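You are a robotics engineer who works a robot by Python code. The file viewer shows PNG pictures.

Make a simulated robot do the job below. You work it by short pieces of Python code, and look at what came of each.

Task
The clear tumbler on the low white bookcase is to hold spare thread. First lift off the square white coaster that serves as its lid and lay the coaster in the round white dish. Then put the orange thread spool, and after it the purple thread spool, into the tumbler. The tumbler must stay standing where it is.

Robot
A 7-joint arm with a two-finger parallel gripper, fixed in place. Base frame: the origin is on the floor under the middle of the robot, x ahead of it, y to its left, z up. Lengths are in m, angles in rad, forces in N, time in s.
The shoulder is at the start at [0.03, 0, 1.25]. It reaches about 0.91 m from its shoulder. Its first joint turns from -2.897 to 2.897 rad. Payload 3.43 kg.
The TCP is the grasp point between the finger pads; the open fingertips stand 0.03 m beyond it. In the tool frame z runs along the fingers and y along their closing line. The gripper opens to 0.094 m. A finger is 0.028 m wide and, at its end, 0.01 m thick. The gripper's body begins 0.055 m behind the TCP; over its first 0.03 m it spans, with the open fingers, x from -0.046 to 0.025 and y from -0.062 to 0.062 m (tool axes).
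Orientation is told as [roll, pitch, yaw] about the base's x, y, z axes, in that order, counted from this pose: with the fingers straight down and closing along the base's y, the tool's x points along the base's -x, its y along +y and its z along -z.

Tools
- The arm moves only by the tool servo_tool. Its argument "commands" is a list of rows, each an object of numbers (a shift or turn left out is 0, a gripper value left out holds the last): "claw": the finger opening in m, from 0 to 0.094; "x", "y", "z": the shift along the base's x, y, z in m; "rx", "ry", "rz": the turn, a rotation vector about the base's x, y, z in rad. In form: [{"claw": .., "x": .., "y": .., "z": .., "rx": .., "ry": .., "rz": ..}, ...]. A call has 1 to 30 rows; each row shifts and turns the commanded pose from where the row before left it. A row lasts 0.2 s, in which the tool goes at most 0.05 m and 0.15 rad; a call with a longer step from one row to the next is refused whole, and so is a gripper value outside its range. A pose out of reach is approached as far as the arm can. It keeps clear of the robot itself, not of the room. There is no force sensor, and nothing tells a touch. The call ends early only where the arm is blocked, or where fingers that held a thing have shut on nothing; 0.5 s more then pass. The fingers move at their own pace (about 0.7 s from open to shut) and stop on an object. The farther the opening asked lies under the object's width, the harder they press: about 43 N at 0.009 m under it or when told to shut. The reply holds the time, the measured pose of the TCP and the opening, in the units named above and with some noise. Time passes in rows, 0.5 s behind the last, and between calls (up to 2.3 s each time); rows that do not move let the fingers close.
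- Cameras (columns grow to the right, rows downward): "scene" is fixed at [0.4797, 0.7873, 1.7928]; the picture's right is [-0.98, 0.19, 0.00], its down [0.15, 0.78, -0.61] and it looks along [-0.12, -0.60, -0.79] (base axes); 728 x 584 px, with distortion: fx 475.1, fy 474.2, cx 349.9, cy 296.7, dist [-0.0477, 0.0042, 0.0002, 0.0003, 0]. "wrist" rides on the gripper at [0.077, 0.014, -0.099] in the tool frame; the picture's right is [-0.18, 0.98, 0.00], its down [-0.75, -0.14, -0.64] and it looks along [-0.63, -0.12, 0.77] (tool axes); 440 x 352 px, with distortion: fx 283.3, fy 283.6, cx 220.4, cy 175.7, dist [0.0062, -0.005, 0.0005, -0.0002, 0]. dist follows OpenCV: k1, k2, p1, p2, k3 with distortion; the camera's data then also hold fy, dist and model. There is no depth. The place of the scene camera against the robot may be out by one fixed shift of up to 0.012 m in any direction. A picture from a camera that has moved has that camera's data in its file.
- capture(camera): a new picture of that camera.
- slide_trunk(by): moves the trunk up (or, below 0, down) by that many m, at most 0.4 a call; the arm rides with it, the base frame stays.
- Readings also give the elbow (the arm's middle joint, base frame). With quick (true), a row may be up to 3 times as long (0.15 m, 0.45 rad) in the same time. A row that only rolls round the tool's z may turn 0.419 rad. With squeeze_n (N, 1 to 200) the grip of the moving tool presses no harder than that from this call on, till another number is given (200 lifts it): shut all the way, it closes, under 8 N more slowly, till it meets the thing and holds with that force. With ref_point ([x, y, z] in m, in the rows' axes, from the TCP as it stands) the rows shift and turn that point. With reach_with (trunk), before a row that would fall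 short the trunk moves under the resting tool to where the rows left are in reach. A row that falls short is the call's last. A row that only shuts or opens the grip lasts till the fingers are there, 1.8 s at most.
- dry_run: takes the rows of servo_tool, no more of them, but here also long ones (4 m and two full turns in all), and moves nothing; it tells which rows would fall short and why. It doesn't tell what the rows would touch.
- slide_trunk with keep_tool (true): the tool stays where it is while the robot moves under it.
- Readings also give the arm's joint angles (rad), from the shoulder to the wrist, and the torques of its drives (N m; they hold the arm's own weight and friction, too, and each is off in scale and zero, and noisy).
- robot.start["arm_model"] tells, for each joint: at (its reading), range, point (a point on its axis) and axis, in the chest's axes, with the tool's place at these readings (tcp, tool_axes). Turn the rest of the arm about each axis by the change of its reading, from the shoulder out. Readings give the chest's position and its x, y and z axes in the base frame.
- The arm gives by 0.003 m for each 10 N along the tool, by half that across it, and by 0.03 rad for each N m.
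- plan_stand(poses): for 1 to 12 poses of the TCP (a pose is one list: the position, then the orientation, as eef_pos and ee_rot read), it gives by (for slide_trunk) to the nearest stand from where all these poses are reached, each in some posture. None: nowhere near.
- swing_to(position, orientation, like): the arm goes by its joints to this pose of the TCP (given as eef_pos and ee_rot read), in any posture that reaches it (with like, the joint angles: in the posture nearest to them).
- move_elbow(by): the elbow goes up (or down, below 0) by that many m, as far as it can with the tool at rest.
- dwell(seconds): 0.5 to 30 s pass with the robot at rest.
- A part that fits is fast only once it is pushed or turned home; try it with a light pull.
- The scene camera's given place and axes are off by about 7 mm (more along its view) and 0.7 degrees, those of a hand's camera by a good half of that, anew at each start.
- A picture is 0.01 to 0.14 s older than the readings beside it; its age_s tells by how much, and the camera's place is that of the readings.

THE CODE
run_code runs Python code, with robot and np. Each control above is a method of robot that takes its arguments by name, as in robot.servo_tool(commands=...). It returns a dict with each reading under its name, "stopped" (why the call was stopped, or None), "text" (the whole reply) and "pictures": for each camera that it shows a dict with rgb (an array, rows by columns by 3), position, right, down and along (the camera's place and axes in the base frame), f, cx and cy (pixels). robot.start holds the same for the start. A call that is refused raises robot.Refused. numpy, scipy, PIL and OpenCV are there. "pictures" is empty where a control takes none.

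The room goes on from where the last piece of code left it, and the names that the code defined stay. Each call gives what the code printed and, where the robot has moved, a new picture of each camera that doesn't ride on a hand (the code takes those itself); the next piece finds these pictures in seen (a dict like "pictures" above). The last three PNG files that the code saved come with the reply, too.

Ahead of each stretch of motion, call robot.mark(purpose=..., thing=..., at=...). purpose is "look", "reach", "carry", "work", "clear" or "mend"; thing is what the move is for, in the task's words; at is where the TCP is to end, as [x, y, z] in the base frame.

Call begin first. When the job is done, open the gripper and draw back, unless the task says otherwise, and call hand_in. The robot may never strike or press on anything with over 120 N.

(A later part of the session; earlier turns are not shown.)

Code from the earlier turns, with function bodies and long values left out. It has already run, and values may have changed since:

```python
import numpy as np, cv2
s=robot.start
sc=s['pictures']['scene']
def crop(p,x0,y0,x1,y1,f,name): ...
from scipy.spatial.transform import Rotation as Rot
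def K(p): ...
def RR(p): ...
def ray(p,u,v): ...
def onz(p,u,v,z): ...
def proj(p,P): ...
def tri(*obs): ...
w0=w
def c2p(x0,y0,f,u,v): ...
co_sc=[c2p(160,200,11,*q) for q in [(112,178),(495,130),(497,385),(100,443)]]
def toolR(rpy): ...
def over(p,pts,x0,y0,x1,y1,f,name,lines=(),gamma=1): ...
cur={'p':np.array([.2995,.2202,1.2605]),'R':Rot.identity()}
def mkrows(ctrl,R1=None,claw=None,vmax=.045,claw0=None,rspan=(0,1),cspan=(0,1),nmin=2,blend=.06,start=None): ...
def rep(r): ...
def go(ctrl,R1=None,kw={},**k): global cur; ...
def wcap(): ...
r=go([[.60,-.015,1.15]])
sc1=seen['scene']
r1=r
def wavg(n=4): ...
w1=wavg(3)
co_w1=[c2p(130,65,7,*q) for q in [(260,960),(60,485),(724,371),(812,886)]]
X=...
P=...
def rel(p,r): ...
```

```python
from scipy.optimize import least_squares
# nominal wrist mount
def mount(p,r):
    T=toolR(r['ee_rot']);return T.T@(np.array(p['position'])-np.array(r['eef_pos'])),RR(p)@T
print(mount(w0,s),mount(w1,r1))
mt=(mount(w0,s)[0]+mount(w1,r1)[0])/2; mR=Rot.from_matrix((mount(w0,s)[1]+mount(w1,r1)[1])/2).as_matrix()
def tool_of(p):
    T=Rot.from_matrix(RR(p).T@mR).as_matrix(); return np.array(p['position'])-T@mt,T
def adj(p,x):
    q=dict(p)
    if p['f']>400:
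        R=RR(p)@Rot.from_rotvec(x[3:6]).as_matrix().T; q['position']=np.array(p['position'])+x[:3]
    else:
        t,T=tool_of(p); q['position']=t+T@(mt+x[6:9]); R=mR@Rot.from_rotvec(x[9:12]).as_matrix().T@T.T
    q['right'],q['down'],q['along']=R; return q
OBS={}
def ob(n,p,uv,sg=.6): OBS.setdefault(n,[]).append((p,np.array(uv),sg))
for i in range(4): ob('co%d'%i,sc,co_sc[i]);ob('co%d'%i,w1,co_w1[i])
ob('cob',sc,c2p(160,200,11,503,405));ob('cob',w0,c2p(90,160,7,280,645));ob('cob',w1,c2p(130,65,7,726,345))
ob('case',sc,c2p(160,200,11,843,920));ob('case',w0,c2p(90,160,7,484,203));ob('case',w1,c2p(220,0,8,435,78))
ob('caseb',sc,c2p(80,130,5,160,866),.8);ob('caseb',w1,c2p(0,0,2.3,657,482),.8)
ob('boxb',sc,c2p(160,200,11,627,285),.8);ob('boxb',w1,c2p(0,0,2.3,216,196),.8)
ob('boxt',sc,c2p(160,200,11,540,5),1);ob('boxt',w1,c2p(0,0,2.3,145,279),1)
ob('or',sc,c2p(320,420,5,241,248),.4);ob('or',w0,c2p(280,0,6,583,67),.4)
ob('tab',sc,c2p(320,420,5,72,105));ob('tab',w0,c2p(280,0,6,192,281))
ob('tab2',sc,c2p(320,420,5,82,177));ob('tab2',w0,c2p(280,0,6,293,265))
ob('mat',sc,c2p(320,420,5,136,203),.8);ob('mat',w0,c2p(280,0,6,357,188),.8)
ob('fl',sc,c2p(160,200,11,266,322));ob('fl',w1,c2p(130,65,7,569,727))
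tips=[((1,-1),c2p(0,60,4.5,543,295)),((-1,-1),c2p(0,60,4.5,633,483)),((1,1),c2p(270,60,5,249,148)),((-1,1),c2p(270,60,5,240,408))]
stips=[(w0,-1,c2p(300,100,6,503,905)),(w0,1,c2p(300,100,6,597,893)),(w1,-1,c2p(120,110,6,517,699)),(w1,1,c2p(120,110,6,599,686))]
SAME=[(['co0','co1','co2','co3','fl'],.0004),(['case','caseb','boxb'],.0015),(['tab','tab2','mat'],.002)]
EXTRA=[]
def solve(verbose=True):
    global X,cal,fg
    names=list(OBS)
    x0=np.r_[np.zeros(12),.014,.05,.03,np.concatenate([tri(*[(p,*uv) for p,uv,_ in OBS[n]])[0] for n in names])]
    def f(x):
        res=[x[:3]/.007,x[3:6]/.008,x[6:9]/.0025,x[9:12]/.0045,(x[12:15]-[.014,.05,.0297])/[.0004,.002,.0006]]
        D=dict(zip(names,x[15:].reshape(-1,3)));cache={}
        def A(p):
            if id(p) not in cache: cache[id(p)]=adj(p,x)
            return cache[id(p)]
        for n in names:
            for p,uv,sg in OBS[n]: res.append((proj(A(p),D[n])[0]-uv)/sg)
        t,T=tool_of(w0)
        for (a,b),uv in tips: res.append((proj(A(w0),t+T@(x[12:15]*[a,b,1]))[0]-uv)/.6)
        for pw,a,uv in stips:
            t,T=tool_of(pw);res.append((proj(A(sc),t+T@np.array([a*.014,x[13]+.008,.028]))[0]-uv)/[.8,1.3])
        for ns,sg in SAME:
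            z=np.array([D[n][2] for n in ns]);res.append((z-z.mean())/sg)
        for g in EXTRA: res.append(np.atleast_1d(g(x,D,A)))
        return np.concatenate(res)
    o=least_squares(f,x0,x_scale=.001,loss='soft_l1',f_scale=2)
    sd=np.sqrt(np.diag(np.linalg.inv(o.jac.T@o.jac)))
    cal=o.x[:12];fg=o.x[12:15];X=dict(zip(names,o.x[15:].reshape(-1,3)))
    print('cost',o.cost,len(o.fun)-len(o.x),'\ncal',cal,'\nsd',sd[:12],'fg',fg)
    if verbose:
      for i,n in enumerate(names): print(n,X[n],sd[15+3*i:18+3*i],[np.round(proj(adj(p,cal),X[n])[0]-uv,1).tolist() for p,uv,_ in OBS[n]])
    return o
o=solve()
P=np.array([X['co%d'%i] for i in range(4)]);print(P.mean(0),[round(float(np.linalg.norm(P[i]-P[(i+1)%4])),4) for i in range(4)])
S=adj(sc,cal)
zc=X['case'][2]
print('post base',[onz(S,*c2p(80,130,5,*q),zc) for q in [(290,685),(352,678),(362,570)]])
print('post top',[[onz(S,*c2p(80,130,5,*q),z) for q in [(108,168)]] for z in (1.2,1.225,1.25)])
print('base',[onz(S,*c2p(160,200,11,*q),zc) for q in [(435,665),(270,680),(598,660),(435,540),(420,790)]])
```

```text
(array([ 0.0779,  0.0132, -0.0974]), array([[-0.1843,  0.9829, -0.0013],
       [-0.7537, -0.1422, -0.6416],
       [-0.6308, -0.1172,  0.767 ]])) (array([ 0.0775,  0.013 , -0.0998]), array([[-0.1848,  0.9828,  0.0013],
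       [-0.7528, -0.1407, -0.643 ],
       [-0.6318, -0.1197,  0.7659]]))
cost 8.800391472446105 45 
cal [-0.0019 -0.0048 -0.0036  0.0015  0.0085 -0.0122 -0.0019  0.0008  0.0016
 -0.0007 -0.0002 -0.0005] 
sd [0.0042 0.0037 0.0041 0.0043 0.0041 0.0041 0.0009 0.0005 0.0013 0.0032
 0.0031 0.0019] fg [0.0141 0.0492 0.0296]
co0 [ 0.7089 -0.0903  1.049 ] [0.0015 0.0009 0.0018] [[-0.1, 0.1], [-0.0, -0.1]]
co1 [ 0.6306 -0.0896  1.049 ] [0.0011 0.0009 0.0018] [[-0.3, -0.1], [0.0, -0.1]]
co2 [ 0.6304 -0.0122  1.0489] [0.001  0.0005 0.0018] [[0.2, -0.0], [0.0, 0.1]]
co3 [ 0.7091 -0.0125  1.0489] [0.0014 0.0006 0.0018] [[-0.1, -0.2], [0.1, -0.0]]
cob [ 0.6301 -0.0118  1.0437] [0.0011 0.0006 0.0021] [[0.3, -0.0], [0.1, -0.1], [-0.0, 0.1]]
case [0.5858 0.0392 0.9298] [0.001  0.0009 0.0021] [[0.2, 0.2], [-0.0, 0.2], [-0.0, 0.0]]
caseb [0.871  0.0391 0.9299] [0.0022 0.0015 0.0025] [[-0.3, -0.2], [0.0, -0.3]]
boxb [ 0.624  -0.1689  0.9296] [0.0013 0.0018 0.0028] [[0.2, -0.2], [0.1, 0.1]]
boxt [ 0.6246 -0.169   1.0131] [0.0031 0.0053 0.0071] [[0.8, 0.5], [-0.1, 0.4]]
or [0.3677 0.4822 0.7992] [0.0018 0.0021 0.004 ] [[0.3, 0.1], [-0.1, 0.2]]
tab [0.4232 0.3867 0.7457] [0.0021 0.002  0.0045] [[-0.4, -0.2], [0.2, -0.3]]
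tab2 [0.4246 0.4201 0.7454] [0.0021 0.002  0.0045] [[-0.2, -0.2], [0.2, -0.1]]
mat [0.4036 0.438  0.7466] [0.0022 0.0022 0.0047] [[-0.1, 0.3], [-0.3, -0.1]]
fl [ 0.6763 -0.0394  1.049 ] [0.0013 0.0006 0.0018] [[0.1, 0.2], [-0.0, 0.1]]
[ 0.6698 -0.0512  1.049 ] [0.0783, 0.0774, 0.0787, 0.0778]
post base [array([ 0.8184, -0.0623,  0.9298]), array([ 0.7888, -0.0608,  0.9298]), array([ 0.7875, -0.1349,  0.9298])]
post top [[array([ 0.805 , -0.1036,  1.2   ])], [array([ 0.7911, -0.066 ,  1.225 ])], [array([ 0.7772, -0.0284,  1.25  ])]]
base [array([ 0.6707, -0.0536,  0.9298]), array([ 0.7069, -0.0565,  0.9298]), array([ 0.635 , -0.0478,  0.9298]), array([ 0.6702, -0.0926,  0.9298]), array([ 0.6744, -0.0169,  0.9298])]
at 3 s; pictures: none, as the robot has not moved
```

```python
def rel2(p,w): q=adj(p,cal);q['position']=q['position']-tool_of(w)[0];return q
print('lug',tri((rel2(sc,w0),*c2p(300,100,6,178,256)),(rel2(sc1,w1),*c2p(120,110,6,137,189))))
print('lug end',tri((rel2(sc,w0),*c2p(300,100,6,132,275)),(rel2(sc1,w1),*c2p(120,110,6,108,205))))
print('hous corner',tri((rel2(sc,w0),*c2p(300,100,6,250,375)),(rel2(sc1,w1),*c2p(120,110,6,167,272))))
def circ(c,r,n=60): t=np.linspace(0,2*np.pi,n);return np.c_[c[0]+r*np.cos(t),c[1]+r*np.sin(t),np.full(n,c[2])]
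def cyl(c,r0,r1,z0,z1,n=5): return [circ([c[0],c[1],z0+(z1-z0)*u],r0+(r1-r0)*u) for u in np.linspace(0,1,n)]
L=cyl([.670,-.052],.036,.036,.93,1.0435)
over(adj(w1,cal),[],130,65,260,210,7,'a.png',L)
over(adj(sc,cal),[],160,200,240,290,11,'b.png',L)
```

```text
lug (array([0.0865, 0.0017, 0.1458]), [0.0007274050885136687, 0.0007274050885136171])
lug end (array([ 0.097 , -0.0008,  0.1402]), [0.0008686297045006701, 0.0008686297045007103])
hous corner (array([0.0772, 0.0396, 0.14  ]), [0.0002749559699871299, 0.0002749559699869957])
at 3 s; pictures: a.png, b.png
```

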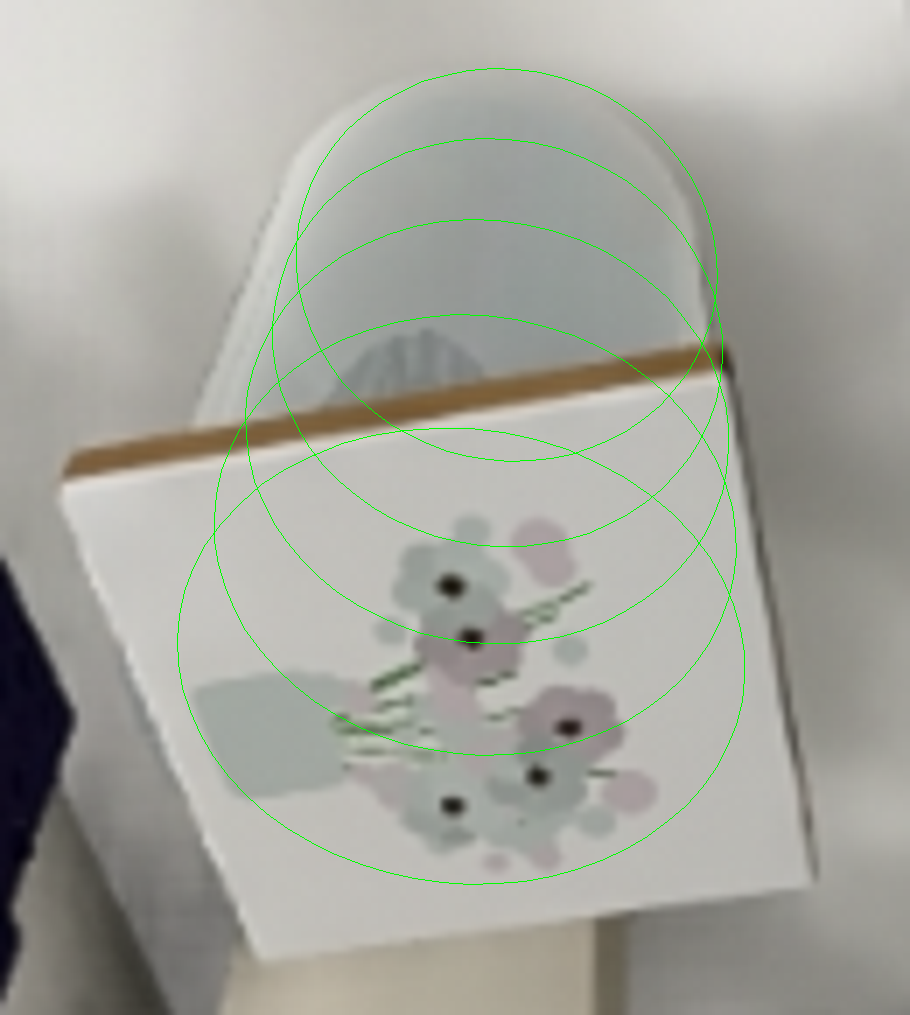

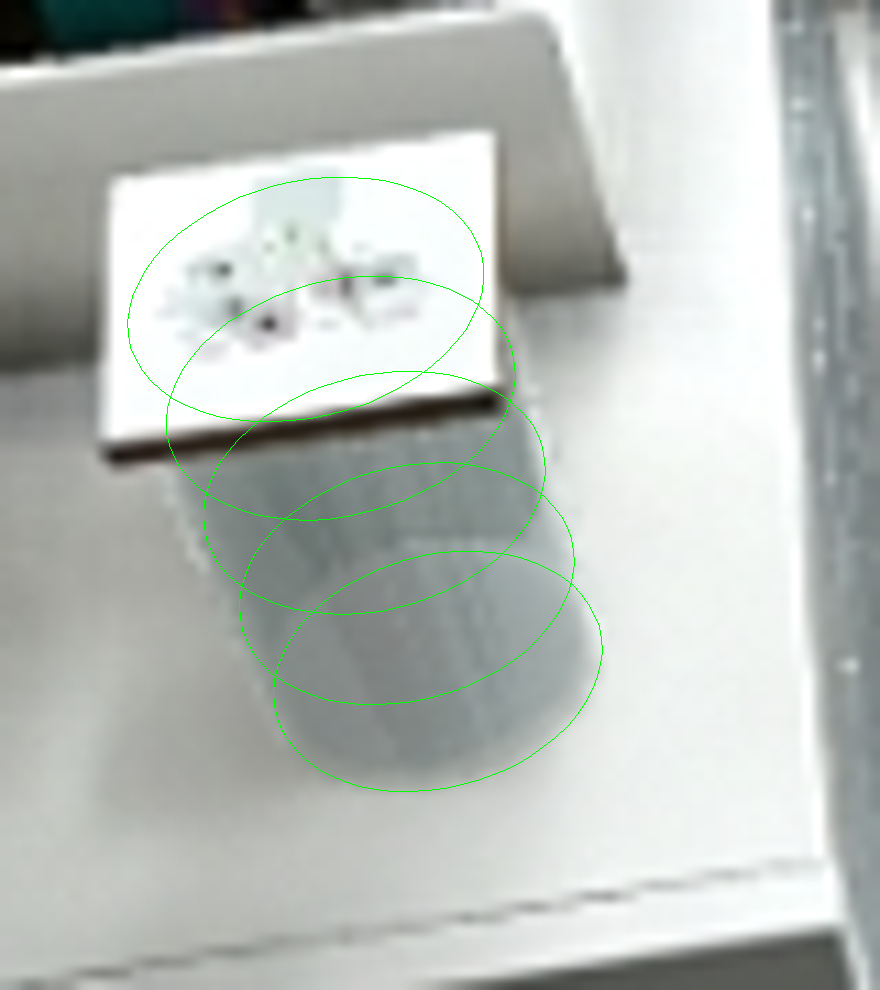

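```python
def enh(p,x0,y0,x1,y1,f,name,lo,hi,lines=()):
    q=dict(p);q['rgb']=np.clip((np.asarray(p['rgb']).astype(float)-lo)/(hi-lo)*255,0,255).astype(np.uint8);over(q,[],x0,y0,x1,y1,f,name,lines)
W1=adj(w1,cal);W0=adj(w0,cal);S=adj(sc,cal)
side=[(W1,c2p(130,65,7,*q)) for q in [(192,425),(232,310),(270,215),(710,340),(700,260)]]+[(S,c2p(160,200,11,*q)) for q in [(160,470),(215,600),(262,700),(520,310),(560,490),(595,630)]]+[(W0,c2p(90,160,7,*q)) for q in [(398,450),(375,545),(350,640)]]
base=[(W1,c2p(130,65,7,*q)) for q in [(450,68),(380,88),(330,122),(600,100),(660,155)]]+[(S,c2p(160,200,11,*q)) for q in [(420,790),(520,765),(330,775)]]+[(W0,c2p(90,160,7,*q)) for q in [(300,365),(370,395)]]
def ft(x):
    res=[]
    for p,uv in side:
        o,d=ray(p,*uv);t=np.dot(x[:2]-o[:2],d[:2])/np.dot(d[:2],d[:2]);Q=o+t*d
        res.append(np.linalg.norm(Q[:2]-x[:2])-(x[2]+(x[3]-x[2])*(Q[2]-.93)/.1135))
    for p,uv in base: res.append(np.linalg.norm(onz(p,*uv,.931)[:2]-x[:2])-x[2])
    return np.array(res)*1000
ot=least_squares(ft,[.67,-.055,.036,.037]);print(ot.x,ot.fun)
L=cyl(ot.x[:2],ot.x[2],ot.x[3],.93,1.0435,2)
enh(W1,130,65,260,210,7,'a.png',120,230,L)
enh(S,160,200,240,290,11,'b.png',100,255,L)
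```

```text
[ 0.6708 -0.056   0.0377  0.039 ] [ 0.1604  0.4554  0.0087 -0.1001 -0.6421  1.1593  1.0126 -0.0092  1.4588
 -1.1862 -2.591  -2.1674 -2.1676 -2.736   0.542   0.3046 -0.0006  0.8348
  0.4109  2.6261  3.7941  1.3306 -1.7052 -0.7931]
at 3 s; pictures: a.png, b.png
```

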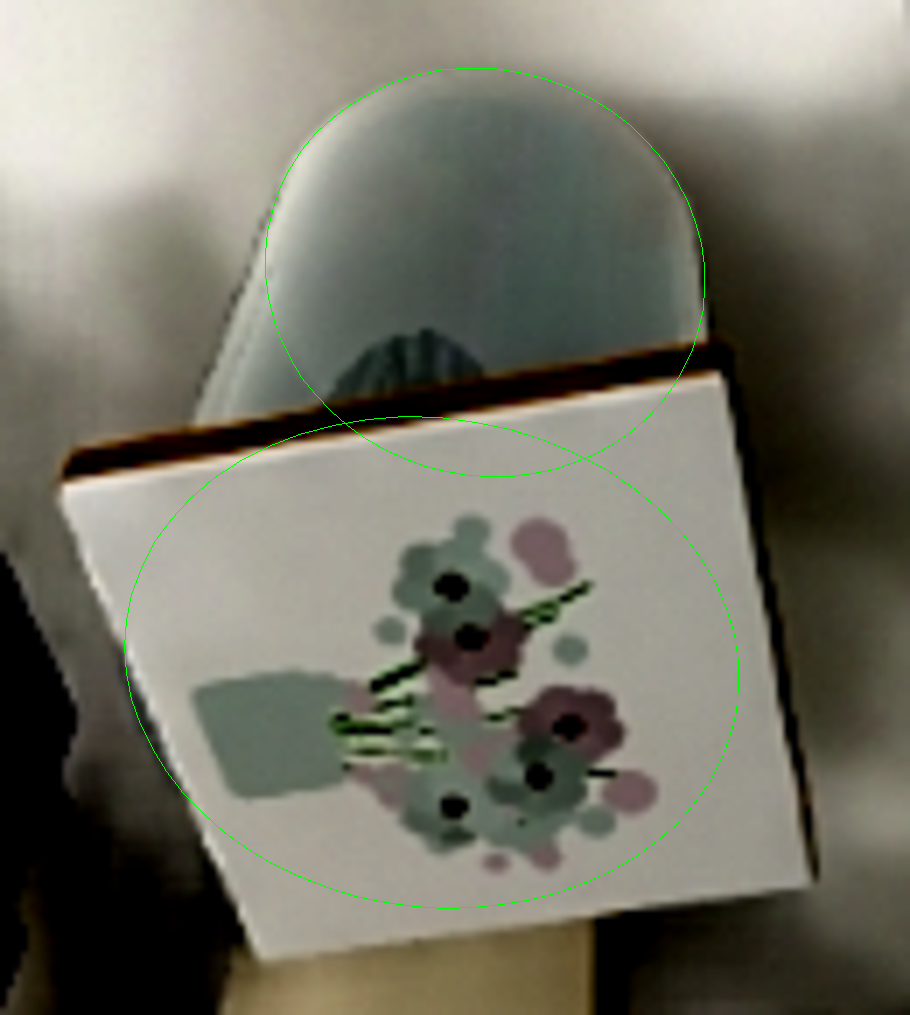

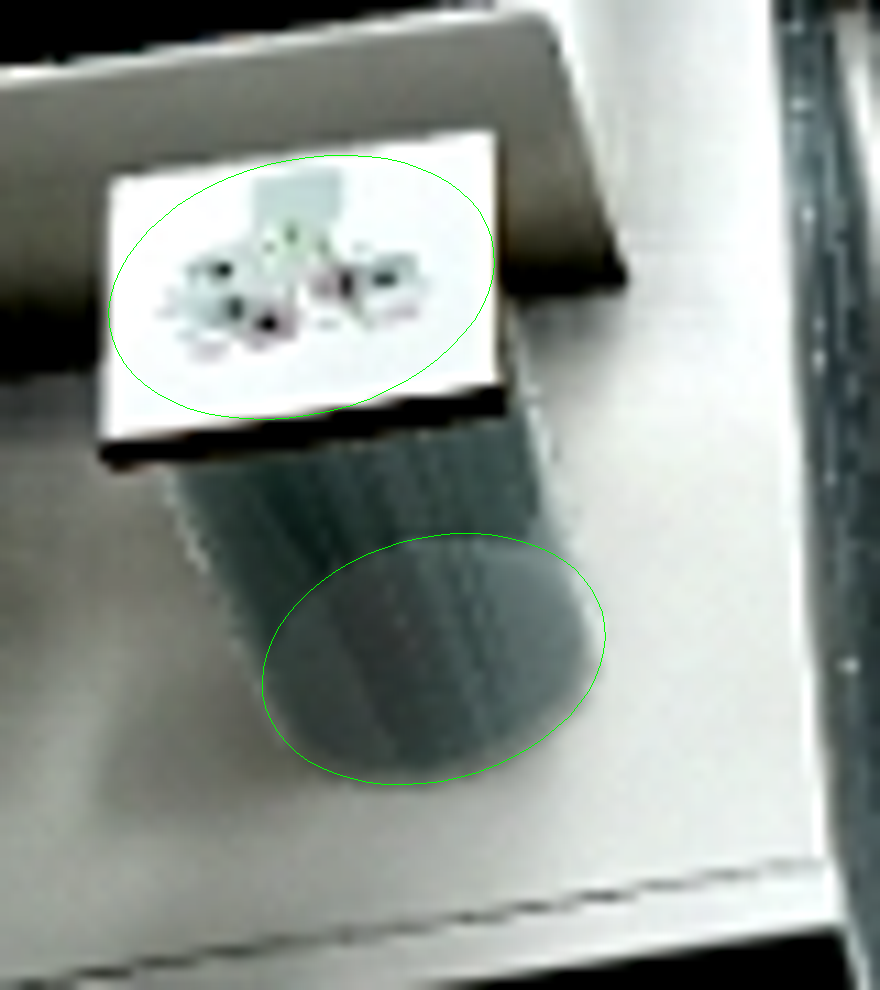

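```python
enh(w1,130,100,200,210,9,'b.png',100,210)
r2=go([[.670,-.054,1.10]],vmax=.03)
w2=wavg(2);W2=adj(w2,cal)
P=np.array([X['co%d'%i] for i in range(4)])
over(W2,P,100,60,360,280,4,'a.png')
print(tool_of(w2)[0])
```

```text
t 4.8 pos [0.6707, -0.0536, 1.0975] rot [0.001, 0.001, 0.001] gap 0.0941 stopped None
  q [-0.003, 1.0, -0.183, 1.044, 0.171, 1.114, -0.173] tq [-1.26, -27.74, -2.5, -8.95, -0.04, -0.18, 0.02] chest [0.0006, -0.0002, 1.252]
  rows 6 err [ 0.0007  0.0004 -0.0025] []
[array([ 0.5941, -0.04  ,  1.1969]), array([ 0.5941, -0.04  ,  1.1969])]
[ 0.6716 -0.0528  1.0981]
at 5 s; pictures: scene, b.png, a.png
```

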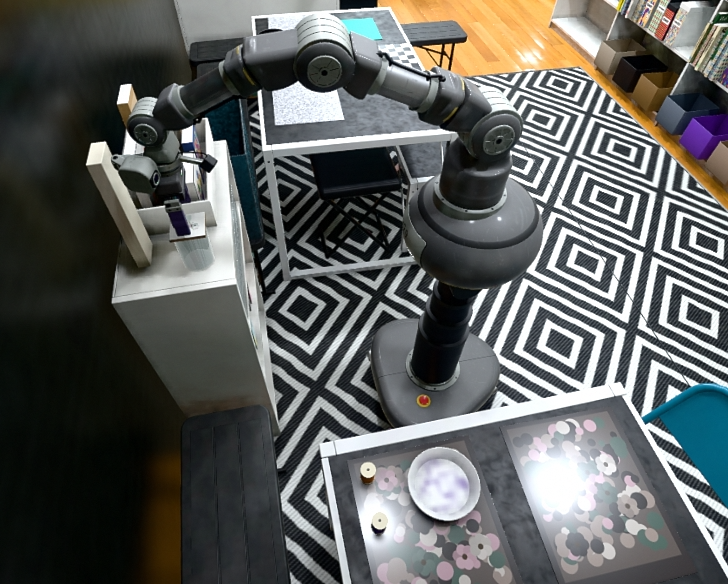

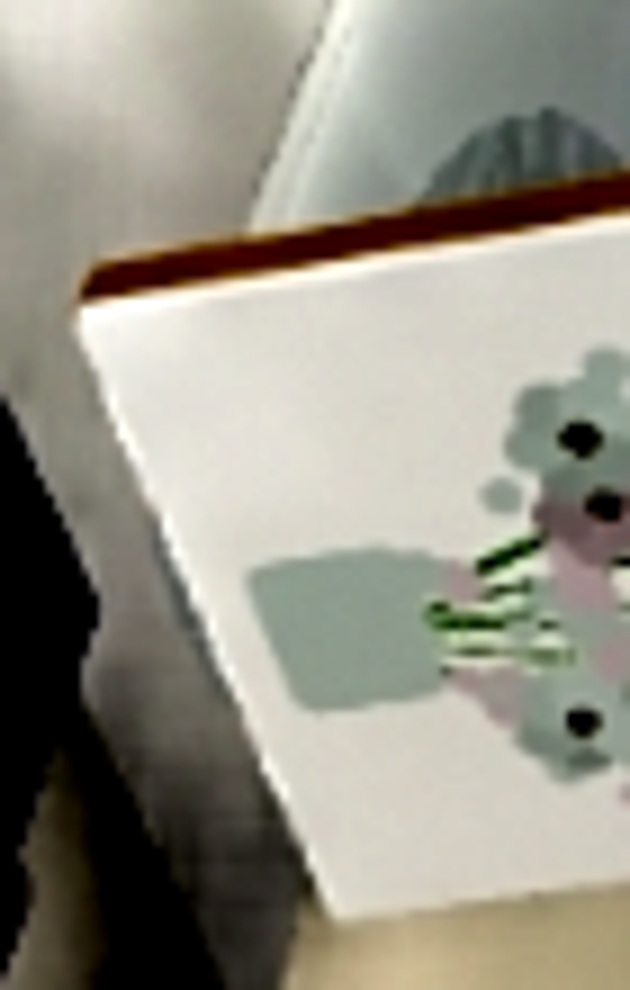

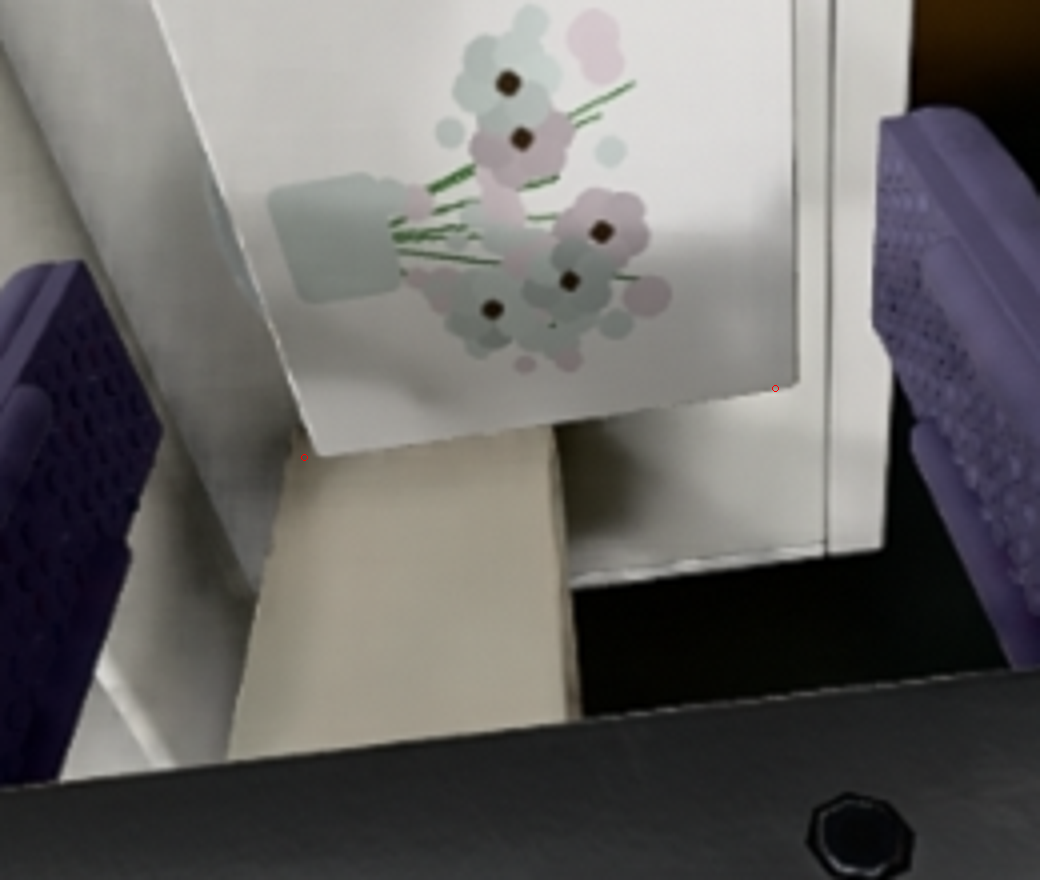

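```python
sc2=seen['scene']
crop(w2,100,0,320,190,5,'a.png')
crop(sc2,150,180,230,270,11,'b.png')
def dot(p,uv,r=3):
    a=np.asarray(p['rgb']).astype(float).mean(2);u,v=uv
    for _ in range(3):
        x0,y0=int(round(u)),int(round(v));yy,xx=np.mgrid[y0-r:y0+r+1,x0-r:x0+r+1];w=a[yy,xx];th=(np.median(w)+w.min())/2+.2*(np.median(w)-w.min());m=np.clip(th-w,0,None)
        u,v=(m*xx).sum()/m.sum(),(m*yy).sum()/m.sum()
    return np.array([u,v])
f1=[dot(w1,c2p(130,65,7,*q)) for q in [(451,586),(471,638),(569,727),(538,776),(453,805)]]
f2=[dot(w2,c2p(100,60,4,*q),5) for q in [(508,83),(521,139),(602,231),(570,281),(492,309)]]
for a,b in zip(f1,f2): print(a,b,tri((W1,*a),(W2,*b)))
```

```text
[193.9916 148.2728] [226.6156  80.4141] (array([ 0.6498, -0.0466,  1.0546]), [0.0010761396501249166, 0.0010761396501249622])
[196.9225 155.7054] [230.016  94.23 ] (array([ 0.6571, -0.046 ,  1.0551]), [0.0009940484907979214, 0.0009940484907977546])
[210.8494 168.5041] [250.0046 117.661 ] (array([ 0.6717, -0.0373,  1.0563]), [0.0009848207110159561, 0.0009848207110159661])
[206.3652 175.4002] [241.9671 129.8416] (array([ 0.6781, -0.0426,  1.0567]), [0.0009945895329318416, 0.000994589532931927])
[194.1063 179.6086] [222.7252 136.9649] (array([ 0.6805, -0.0541,  1.0572]), [0.0010359534856169217, 0.0010359534856167027])
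at 5 s; pictures: a.png, b.png
```

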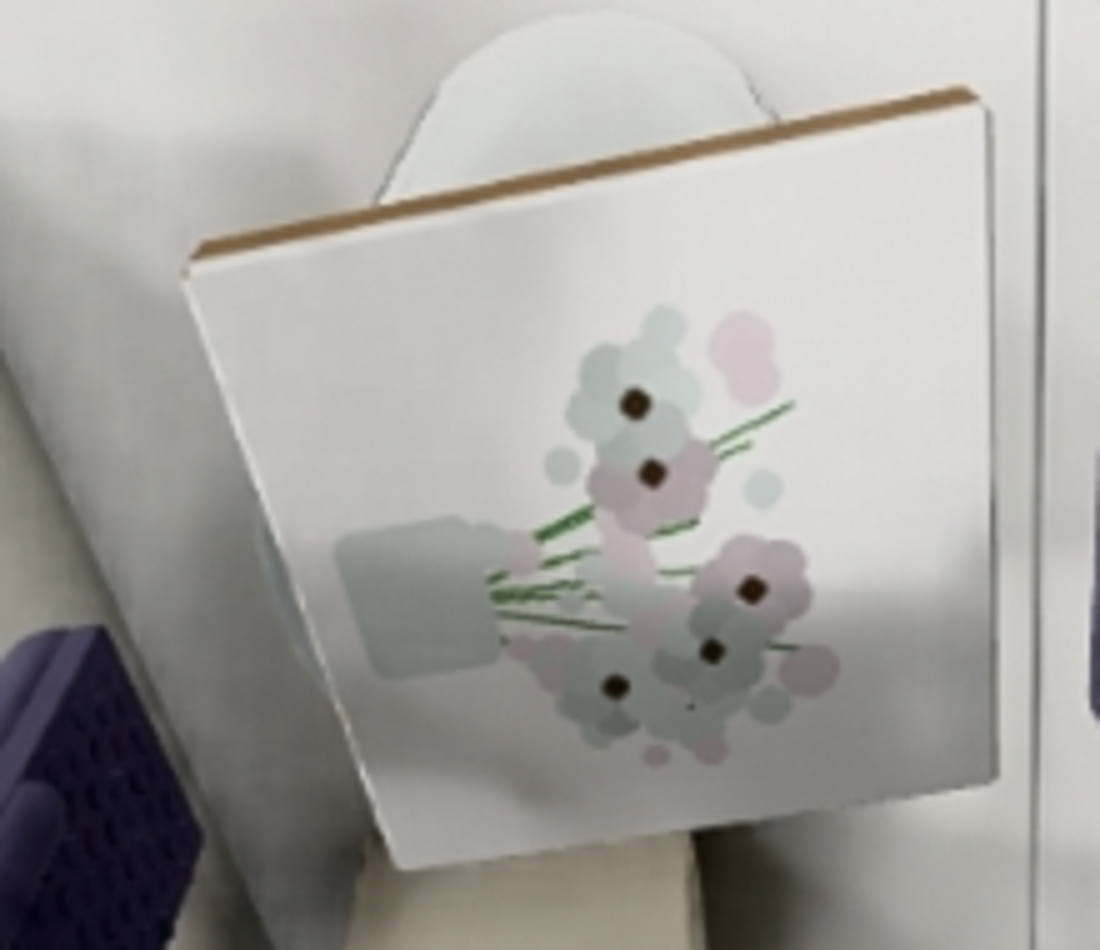

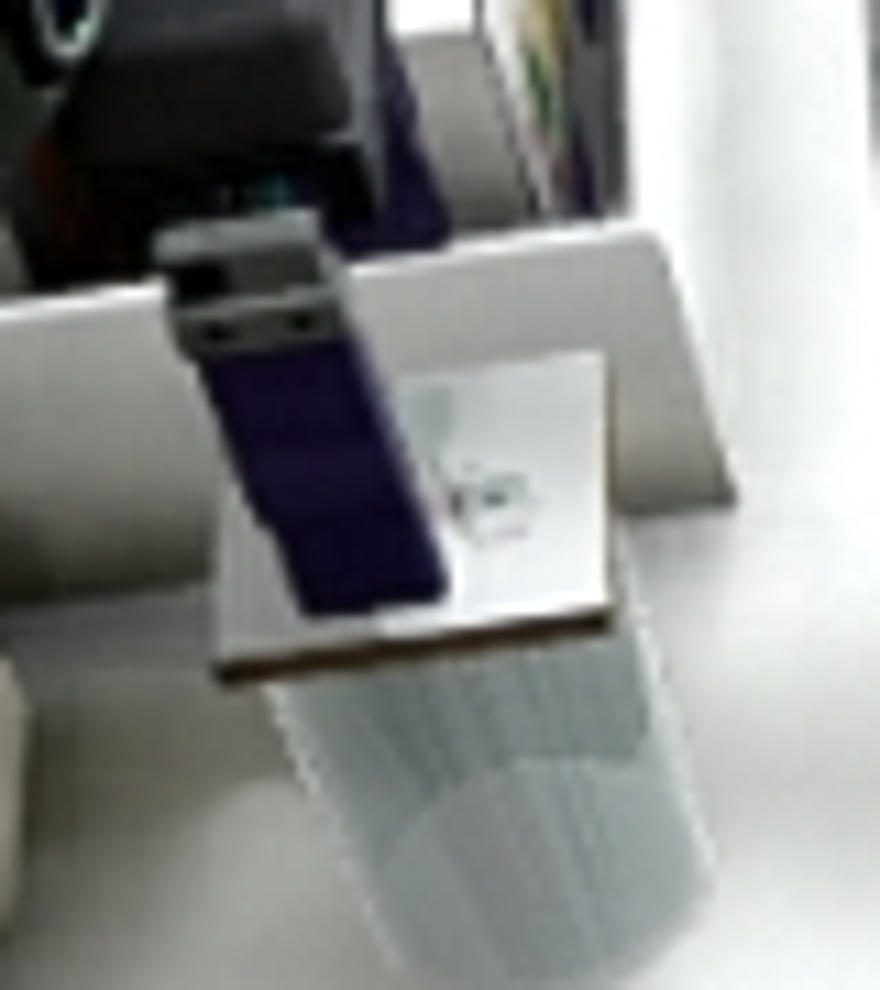

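```python
mt=np.array([.0772,.0137,-.0989])
VIEWS=[]
def addview(p,r=None):
    t,T=tool_of(p)
    if r is not None:
        t=(t+np.array(r['eef_pos']))/2;T=Rot.from_matrix((T+toolR(r['ee_rot']))/2).as_matrix()
    p['t']=t;p['T']=T;p['i']=len(VIEWS);p['d']=np.zeros(6);VIEWS.append(p)
addview(w0,s);addview(w1,r1);addview(w2,r2)
def tpose(p,d=None):
    d=p['d'] if d is None else d
    return p['t']+d[:3],Rot.from_rotvec(d[3:]).as_matrix()@p['T']
def adj(p,x=None,d=None):
    x=cal if x is None else x
    q=dict(p)
    if p['f']>400:
        R=RR(p)@Rot.from_rotvec(x[3:6]).as_matrix().T; q['position']=np.array(p['position'])+x[:3]
    else:
        t,T=tpose(p,d); q['position']=t+T@(mt+x[6:9]); R=mR@Rot.from_rotvec(x[9:12]).as_matrix().T@T.T
    q['right'],q['down'],q['along']=R; return q
def proj(p,P):
    c=(np.atleast_2d(P)-np.array(p['position']))@RR(p).T;x=c[:,0]/c[:,2];y=c[:,1]/c[:,2];k1,k2,p1,p2,k3=p['dist'];r2=x*x+y*y;k=1+k1*r2+k2*r2*r2
    return np.c_[p['f']*(x*k+2*p1*x*y+p2*(r2+2*x*x))+p['cx'],p['fy']*(y*k+p1*(r2+2*y*y)+2*p2*x*y)+p['cy']]
def solve(show=None):
    global X,cal,fg,COV,NAMES
    names=NAMES=list(OBS);nv=len(VIEWS);o0=15+6*nv
    x0=np.r_[cal,fg,np.concatenate([p['d'] for p in VIEWS]),np.concatenate([X[n] if n in X else tri(*[(adj(p),*uv) for p,uv,_ in OBS[n]])[0] for n in names])]
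    def f(x):
        dv=x[15:o0].reshape(-1,6)
        res=[x[:3]/.007,x[3:6]/.008,x[6:9]/.0025,x[9:12]/.0045,(x[12:15]-[.014,.05,.0298])/[.0004,.002,.0005],(dv/([.0006]*3+[.0015]*3)).ravel()]
        D=dict(zip(names,x[o0:].reshape(-1,3)));cache={}
        def A(p):
            k=p.get('i',-1)
            if k not in cache: cache[k]=adj(p,x,dv[k])
            return cache[k]
        for n in names:
            for p,uv,sg in OBS[n]: res.append((proj(A(p),D[n])[0]-uv)/sg)
        t,T=tpose(w0,dv[0])
        for (a,b),uv in tips: res.append((proj(A(w0),t+T@(x[12:15]*[a,b,1]))[0]-uv)/.6)
        for pw,a,uv in stips:
            t,T=tpose(pw,dv[pw['i']]);res.append((proj(A(sc),t+T@np.array([a*.014,x[13]+.008,.028]))[0]-uv)/[.8,1.3])
        for ns,sg in SAME:
            z=np.array([D[n][2] for n in ns]);res.append((z-z.mean())/sg)
        for g in EXTRA: res.append(np.atleast_1d(g(x,D,A)))
        return np.concatenate(res)
    o=least_squares(f,x0,x_scale=.001,loss='soft_l1',f_scale=2,max_nfev=40)
    COV=np.linalg.inv(o.jac.T@o.jac);sd=np.sqrt(np.diag(COV))
    cal=o.x[:12];fg=o.x[12:15];X=dict(zip(names,o.x[o0:].reshape(-1,3)))
    for p,d in zip(VIEWS,o.x[15:o0].reshape(-1,6)): p['d']=d;print('view',p['i'],d,tpose(p)[0])
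    print('cost',o.cost,len(o.fun)-len(o.x),'\ncal',cal,'\nsd',sd[:12],'fg',fg)
    for i,n in enumerate(names):
        if show is None or n in show: print(n,X[n],sd[o0+3*i:o0+3+3*i],[np.round(proj(adj(p),X[n])[0]-uv,1).tolist() for p,uv,_ in OBS[n]])
    return o
del OBS['fl']
for i in range(5): ob('f%d'%i,w1,f1[i],.2);ob('f%d'%i,w2,f2[i],.2)
ob('f2',sc,c2p(160,200,11,266,322),.4);ob('f4',sc,c2p(160,200,11,222,269),.4);ob('f0',sc,c2p(160,200,11,383,278),.4)
for i,q in enumerate([(398,873),(180,272),(991,102),(1000,780)]): ob('co%d'%i,w2,c2p(100,0,5,*q),.9)
ob('caseb',w2,c2p(100,60,4,884,548),.6)
SAME[0]=(['co0','co1','co2','co3']+['f%d'%i for i in range(5)],.0002)
stips+= [(w2,-1,c2p(150,180,11,303,616)),(w2,1,c2p(150,180,11,449,600))]
o=solve()
P=np.array([X['co%d'%i] for i in range(4)]);print(P.mean(0),[round(float(np.linalg.norm(P[i]-P[(i+1)%4])),4) for i in range(4)])
```

```text
view 0 [-0.0001  0.0001 -0.0001  0.0001  0.0001  0.0002] [0.299  0.2203 1.2596]
view 1 [ 0.0001  0.0007  0.0003  0.0002 -0.0001  0.0008] [ 0.5998 -0.0157  1.1484]
view 2 [-0.     -0.0008 -0.0002 -0.0002  0.0001 -0.0003] [ 0.6709 -0.0543  1.0974]
cost 15.545832055154616 73 
cal [-0.0024 -0.0071 -0.0045  0.0025  0.0089 -0.0116 -0.002  -0.0002  0.0027
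 -0.0017  0.0003 -0.0017] 
sd [0.0042 0.0039 0.0041 0.0043 0.004  0.004  0.0008 0.0005 0.0012 0.0032
 0.003  0.0022] fg [0.014  0.0489 0.0297]
co0 [ 0.7075 -0.0888  1.0496] [0.0012 0.0009 0.0014] [[0.0, 0.0], [-0.1, 0.2], [0.2, -0.2]]
co1 [ 0.6303 -0.0886  1.0496] [0.0009 0.0008 0.0014] [[-0.6, -0.2], [-0.4, 0.4], [0.6, -0.7]]
co2 [ 0.6298 -0.0113  1.0496] [0.0008 0.0007 0.0014] [[0.1, -0.1], [0.3, 0.3], [-0.4, -0.4]]
co3 [ 0.7073 -0.0112  1.0496] [0.0011 0.0008 0.0014] [[0.3, -0.2], [0.5, -0.2], [-0.6, 0.4]]
cob [ 0.6295 -0.0111  1.044 ] [0.0011 0.0008 0.0019] [[0.3, -0.1], [0.1, -0.1], [-0.0, 0.1]]
case [0.5854 0.0397 0.9304] [0.0011 0.001  0.002 ] [[0.0, 0.2], [-0.0, 0.2], [-0.0, -0.1]]
caseb [0.8694 0.0402 0.9307] [0.002  0.0013 0.0022] [[-0.3, -0.1], [0.1, 0.0], [-0.0, -0.2]]
boxb [ 0.6236 -0.1668  0.9304] [0.0014 0.002  0.0026] [[0.1, -0.1], [0.0, 0.0]]
boxt [ 0.6236 -0.1659  1.0149] [0.003  0.0051 0.0067] [[0.8, 0.5], [-0.1, 0.3]]
or [0.3672 0.4815 0.8002] [0.0018 0.0021 0.0041] [[0.3, 0.1], [-0.1, 0.2]]
tab [0.4226 0.3863 0.7467] [0.002  0.002  0.0046] [[-0.4, -0.2], [0.2, -0.3]]
tab2 [0.424  0.4196 0.7465] [0.0021 0.002  0.0046] [[-0.2, -0.2], [0.2, -0.1]]
mat [0.403  0.4375 0.7477] [0.0022 0.0022 0.0047] [[-0.1, 0.3], [-0.3, -0.2]]
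f0 [ 0.6516 -0.0476  1.0496] [0.0008 0.0006 0.0014] [[0.0, -0.0], [-0.0, 0.0], [0.3, -0.2]]
f1 [ 0.6593 -0.0471  1.0496] [0.0009 0.0006 0.0014] [[-0.1, -0.1], [0.1, 0.0]]
f2 [ 0.6751 -0.0382  1.0496] [0.0009 0.0006 0.0014] [[0.0, 0.0], [-0.0, 0.0], [0.2, 0.1]]
f3 [ 0.6821 -0.0437  1.0496] [0.001  0.0006 0.0014] [[0.0, 0.0], [-0.0, -0.0]]
f4 [ 0.6848 -0.0557  1.0497] [0.001  0.0007 0.0014] [[0.1, -0.0], [-0.0, 0.0], [-0.1, 0.2]]
[ 0.6687 -0.05    1.0496] [0.0772, 0.0773, 0.0775, 0.0776]
at 5 s; pictures: none, as the robot has not moved
```

```python
W2=adj(w2);W1=adj(w1);S=adj(sc)
def onx(p,u,v,x):
    o,d=ray(p,u,v); return o+d*(x-o[0])/d[0]
print([onx(W2,*c2p(100,0,5,*q),.630) for q in [(200,241),(600,159),(965,85),(600,178)]])
print([onx(W1,*c2p(130,65,7,*q),.630) for q in [(72,452),(400,397),(720,344),(400,424)]])
side=[(W1,c2p(130,65,7,*q)) for q in [(192,425),(232,310),(270,215),(710,340),(700,260)]]+[(W2,c2p(100,0,5,*q)) for q in [(377,200),(405,148),(432,100),(778,118),(750,80)]]
base=[(W1,c2p(130,65,7,*q),.932) for q in [(450,68),(380,88),(330,122),(600,100),(660,155)]]+[(W2,c2p(100,0,5,*q),.932) for q in [(600,11),(500,38),(700,36)]]+[(W2,c2p(100,0,5,*q),1.0435) for q in [(254,530),(276,602),(312,675)]]
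def ft(x):
    res=[]
    for p,uv in side:
        o,d=ray(p,*uv);t=np.dot(x[:2]-o[:2],d[:2])/np.dot(d[:2],d[:2]);Q=o+t*d
        res.append(np.linalg.norm(Q[:2]-x[:2])-(x[2]+(x[3]-x[2])*(Q[2]-.93)/.1135))
    for p,uv,z in base: res.append(np.linalg.norm(onz(p,*uv,z)[:2]-x[:2])-(x[2] if z<1 else x[3]))
    return np.array(res)*1000
ot=least_squares(ft,[.67,-.055,.036,.037]);print(ot.x,ot.fun)
L=cyl(ot.x[:2],ot.x[2],ot.x[3],.931,1.0435,2)
enh(W2,125,35,185,150,9,'a.png',100,220,L)
enh(W2,260,5,310,45,18,'b.png',100,240)
```

```text
[array([ 0.63  , -0.0886,  1.0415]), array([ 0.63  , -0.0473,  1.0412]), array([ 0.63  , -0.0119,  1.0414]), array([ 0.63  , -0.0473,  1.0484])]
[array([ 0.63  , -0.0884,  1.0422]), array([ 0.63  , -0.0489,  1.0421]), array([ 0.63  , -0.0118,  1.0423]), array([ 0.63  , -0.0483,  1.0485])]
[ 0.6687 -0.0543  0.0364  0.0398] [-0.5669  0.3307  0.5089  0.0712  0.1495 -0.4095 -0.077   0.1603 -0.2182
 -0.9608  0.3477  0.2673  0.1835  0.7156  0.5555 -0.4396 -0.319  -0.2027
  0.0067 -0.3278  0.2247]
at 5 s; pictures: a.png, b.png
```

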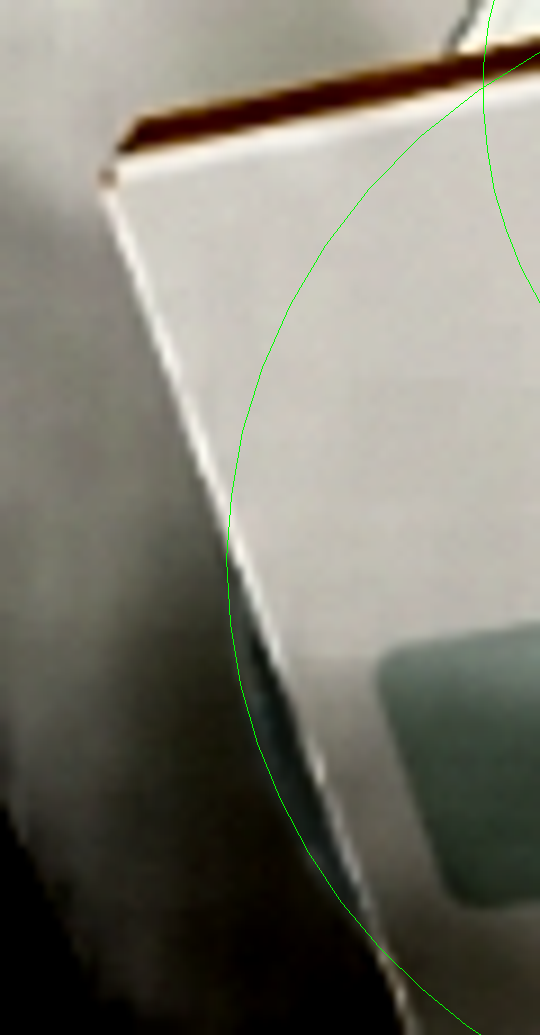

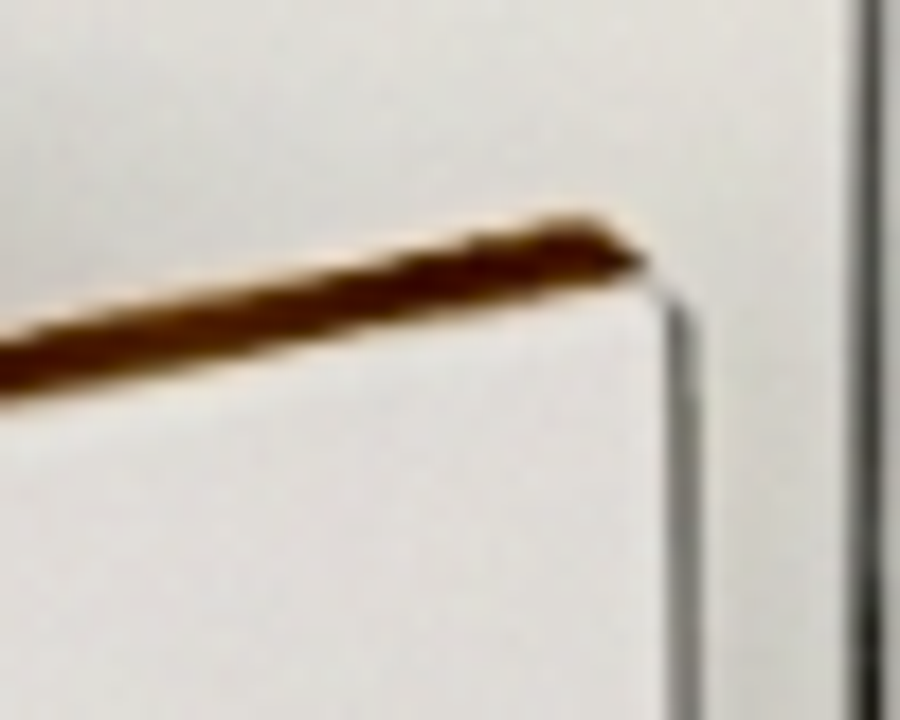

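```python
cur['p']=tpose(w2)[0].copy()
robot.mark(purpose='reach',thing='square white coaster',at=[.669,-.0505,1.0738])
r3=go([[.669,-.0505,1.0738]],vmax=.012)
w3=wcap();addview(w3,r3);print(tool_of(w3)[0])
W3=adj(w3)
for i in range(5):
    g=proj(W3,X['f%d'%i])[0];q=dot(w3,g,6);print(g,q);ob('f%d'%i,w3,q,.2)
o=solve(['f0','f1','f2','f3','f4'])
W3=adj(w3)
over(W3,[X['co%d'%i] for i in range(4)],60,20,400,260,3,'a.png')
```

```text
t 6.4 pos [0.6691, -0.0497, 1.0735] rot [0.001, 0.0, 0.001] gap 0.0941 stopped None
  q [-0.007, 1.026, -0.178, 1.066, 0.175, 1.063, -0.171] tq [-0.92, -26.81, -2.44, -9.49, -0.04, -0.1, 0.0] chest [0.0007, -0.0002, 1.252]
  rows 2 err [ 0.0001  0.0008 -0.0003] []
[ 0.6682 -0.0498  1.0729]
[218.7683 107.107 ] [221.1486 106.066 ]
[222.9363 121.6885] [225.1555 120.8249]
[245.6284 146.066 ] [248.0047 145.4273]
[236.836  158.6039] [239.0124 158.1419]
[215.5494 165.9489] [217.5038 165.662 ]
view 0 [-0.0001  0.0001 -0.      0.0001 -0.      0.0001] [0.2991 0.2202 1.2597]
view 1 [ 0.0001  0.001   0.0004  0.0003 -0.0002  0.0009] [ 0.5998 -0.0153  1.1484]
view 2 [-0.0003 -0.0003 -0.     -0.0001  0.     -0.0003] [ 0.6706 -0.0538  1.0976]
view 3 [ 0.0003 -0.0006 -0.0003 -0.      0.0001 -0.    ] [ 0.6689 -0.0504  1.0729]
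cost 17.310377286165316 83 
cal [-0.0025 -0.0077 -0.0048  0.0028  0.0088 -0.0116 -0.0021 -0.0003  0.0029
 -0.0023  0.0001 -0.0021] 
sd [0.0042 0.0039 0.0041 0.0043 0.004  0.004  0.0008 0.0005 0.0012 0.0031
 0.0028 0.0022] fg [0.014  0.0488 0.0297]
f0 [ 0.6513 -0.0471  1.05  ] [0.0008 0.0005 0.0013] [[0.0, -0.0], [0.0, -0.0], [0.3, -0.2], [-0.0, 0.1]]
f1 [ 0.659  -0.0465  1.05  ] [0.0008 0.0005 0.0013] [[-0.1, -0.1], [0.0, 0.0], [0.0, 0.0]]
f2 [ 0.6747 -0.0377  1.05  ] [0.0009 0.0005 0.0013] [[0.0, 0.0], [0.0, -0.0], [0.2, 0.1], [-0.0, 0.0]]
f3 [ 0.6817 -0.0432  1.05  ] [0.0009 0.0005 0.0013] [[0.0, 0.0], [-0.0, -0.0], [-0.0, -0.0]]
f4 [ 0.6845 -0.0551  1.0501] [0.0009 0.0005 0.0013] [[0.0, 0.0], [-0.1, 0.1], [-0.1, 0.2], [0.0, -0.1]]
at 6 s; pictures: scene, a.png
```

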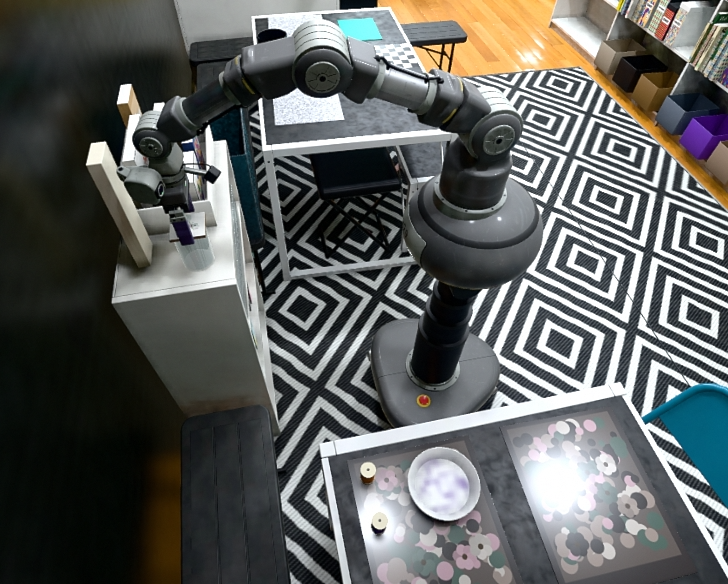

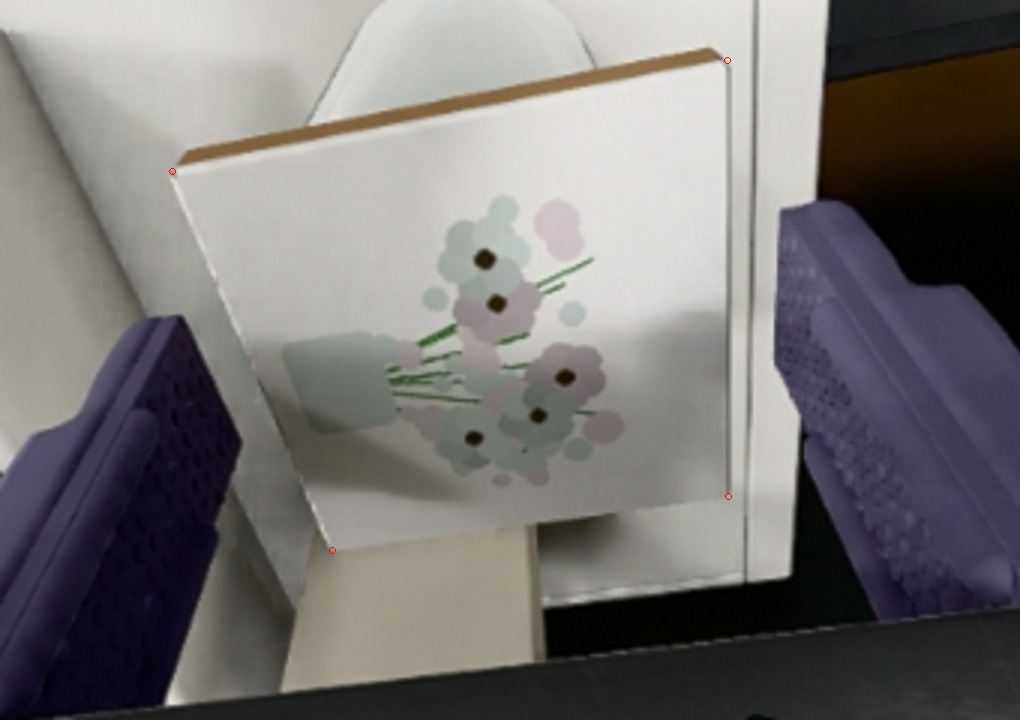

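```python
r4=robot.servo_tool(commands=[dict(z=.0008,claw=0.0),{},{},{}],squeeze_n=15);rep(r4)
w4=wcap();print(tool_of(w4)[0])
crop(w4,60,20,400,260,3,'a.png')
```

```text
t 9.0 pos [0.6682, -0.0508, 1.0745] rot [0.001, 0.002, 0.001] gap 0.0776 stopped None
  q [-0.009, 1.025, -0.178, 1.068, 0.173, 1.065, -0.169] tq [-1.12, -26.9, -2.21, -9.94, -0.02, 0.05, -0.02] chest [0.0007, -0.0002, 1.252]
[ 0.6673 -0.0498  1.0757]
at 9 s; pictures: scene, a.png
```

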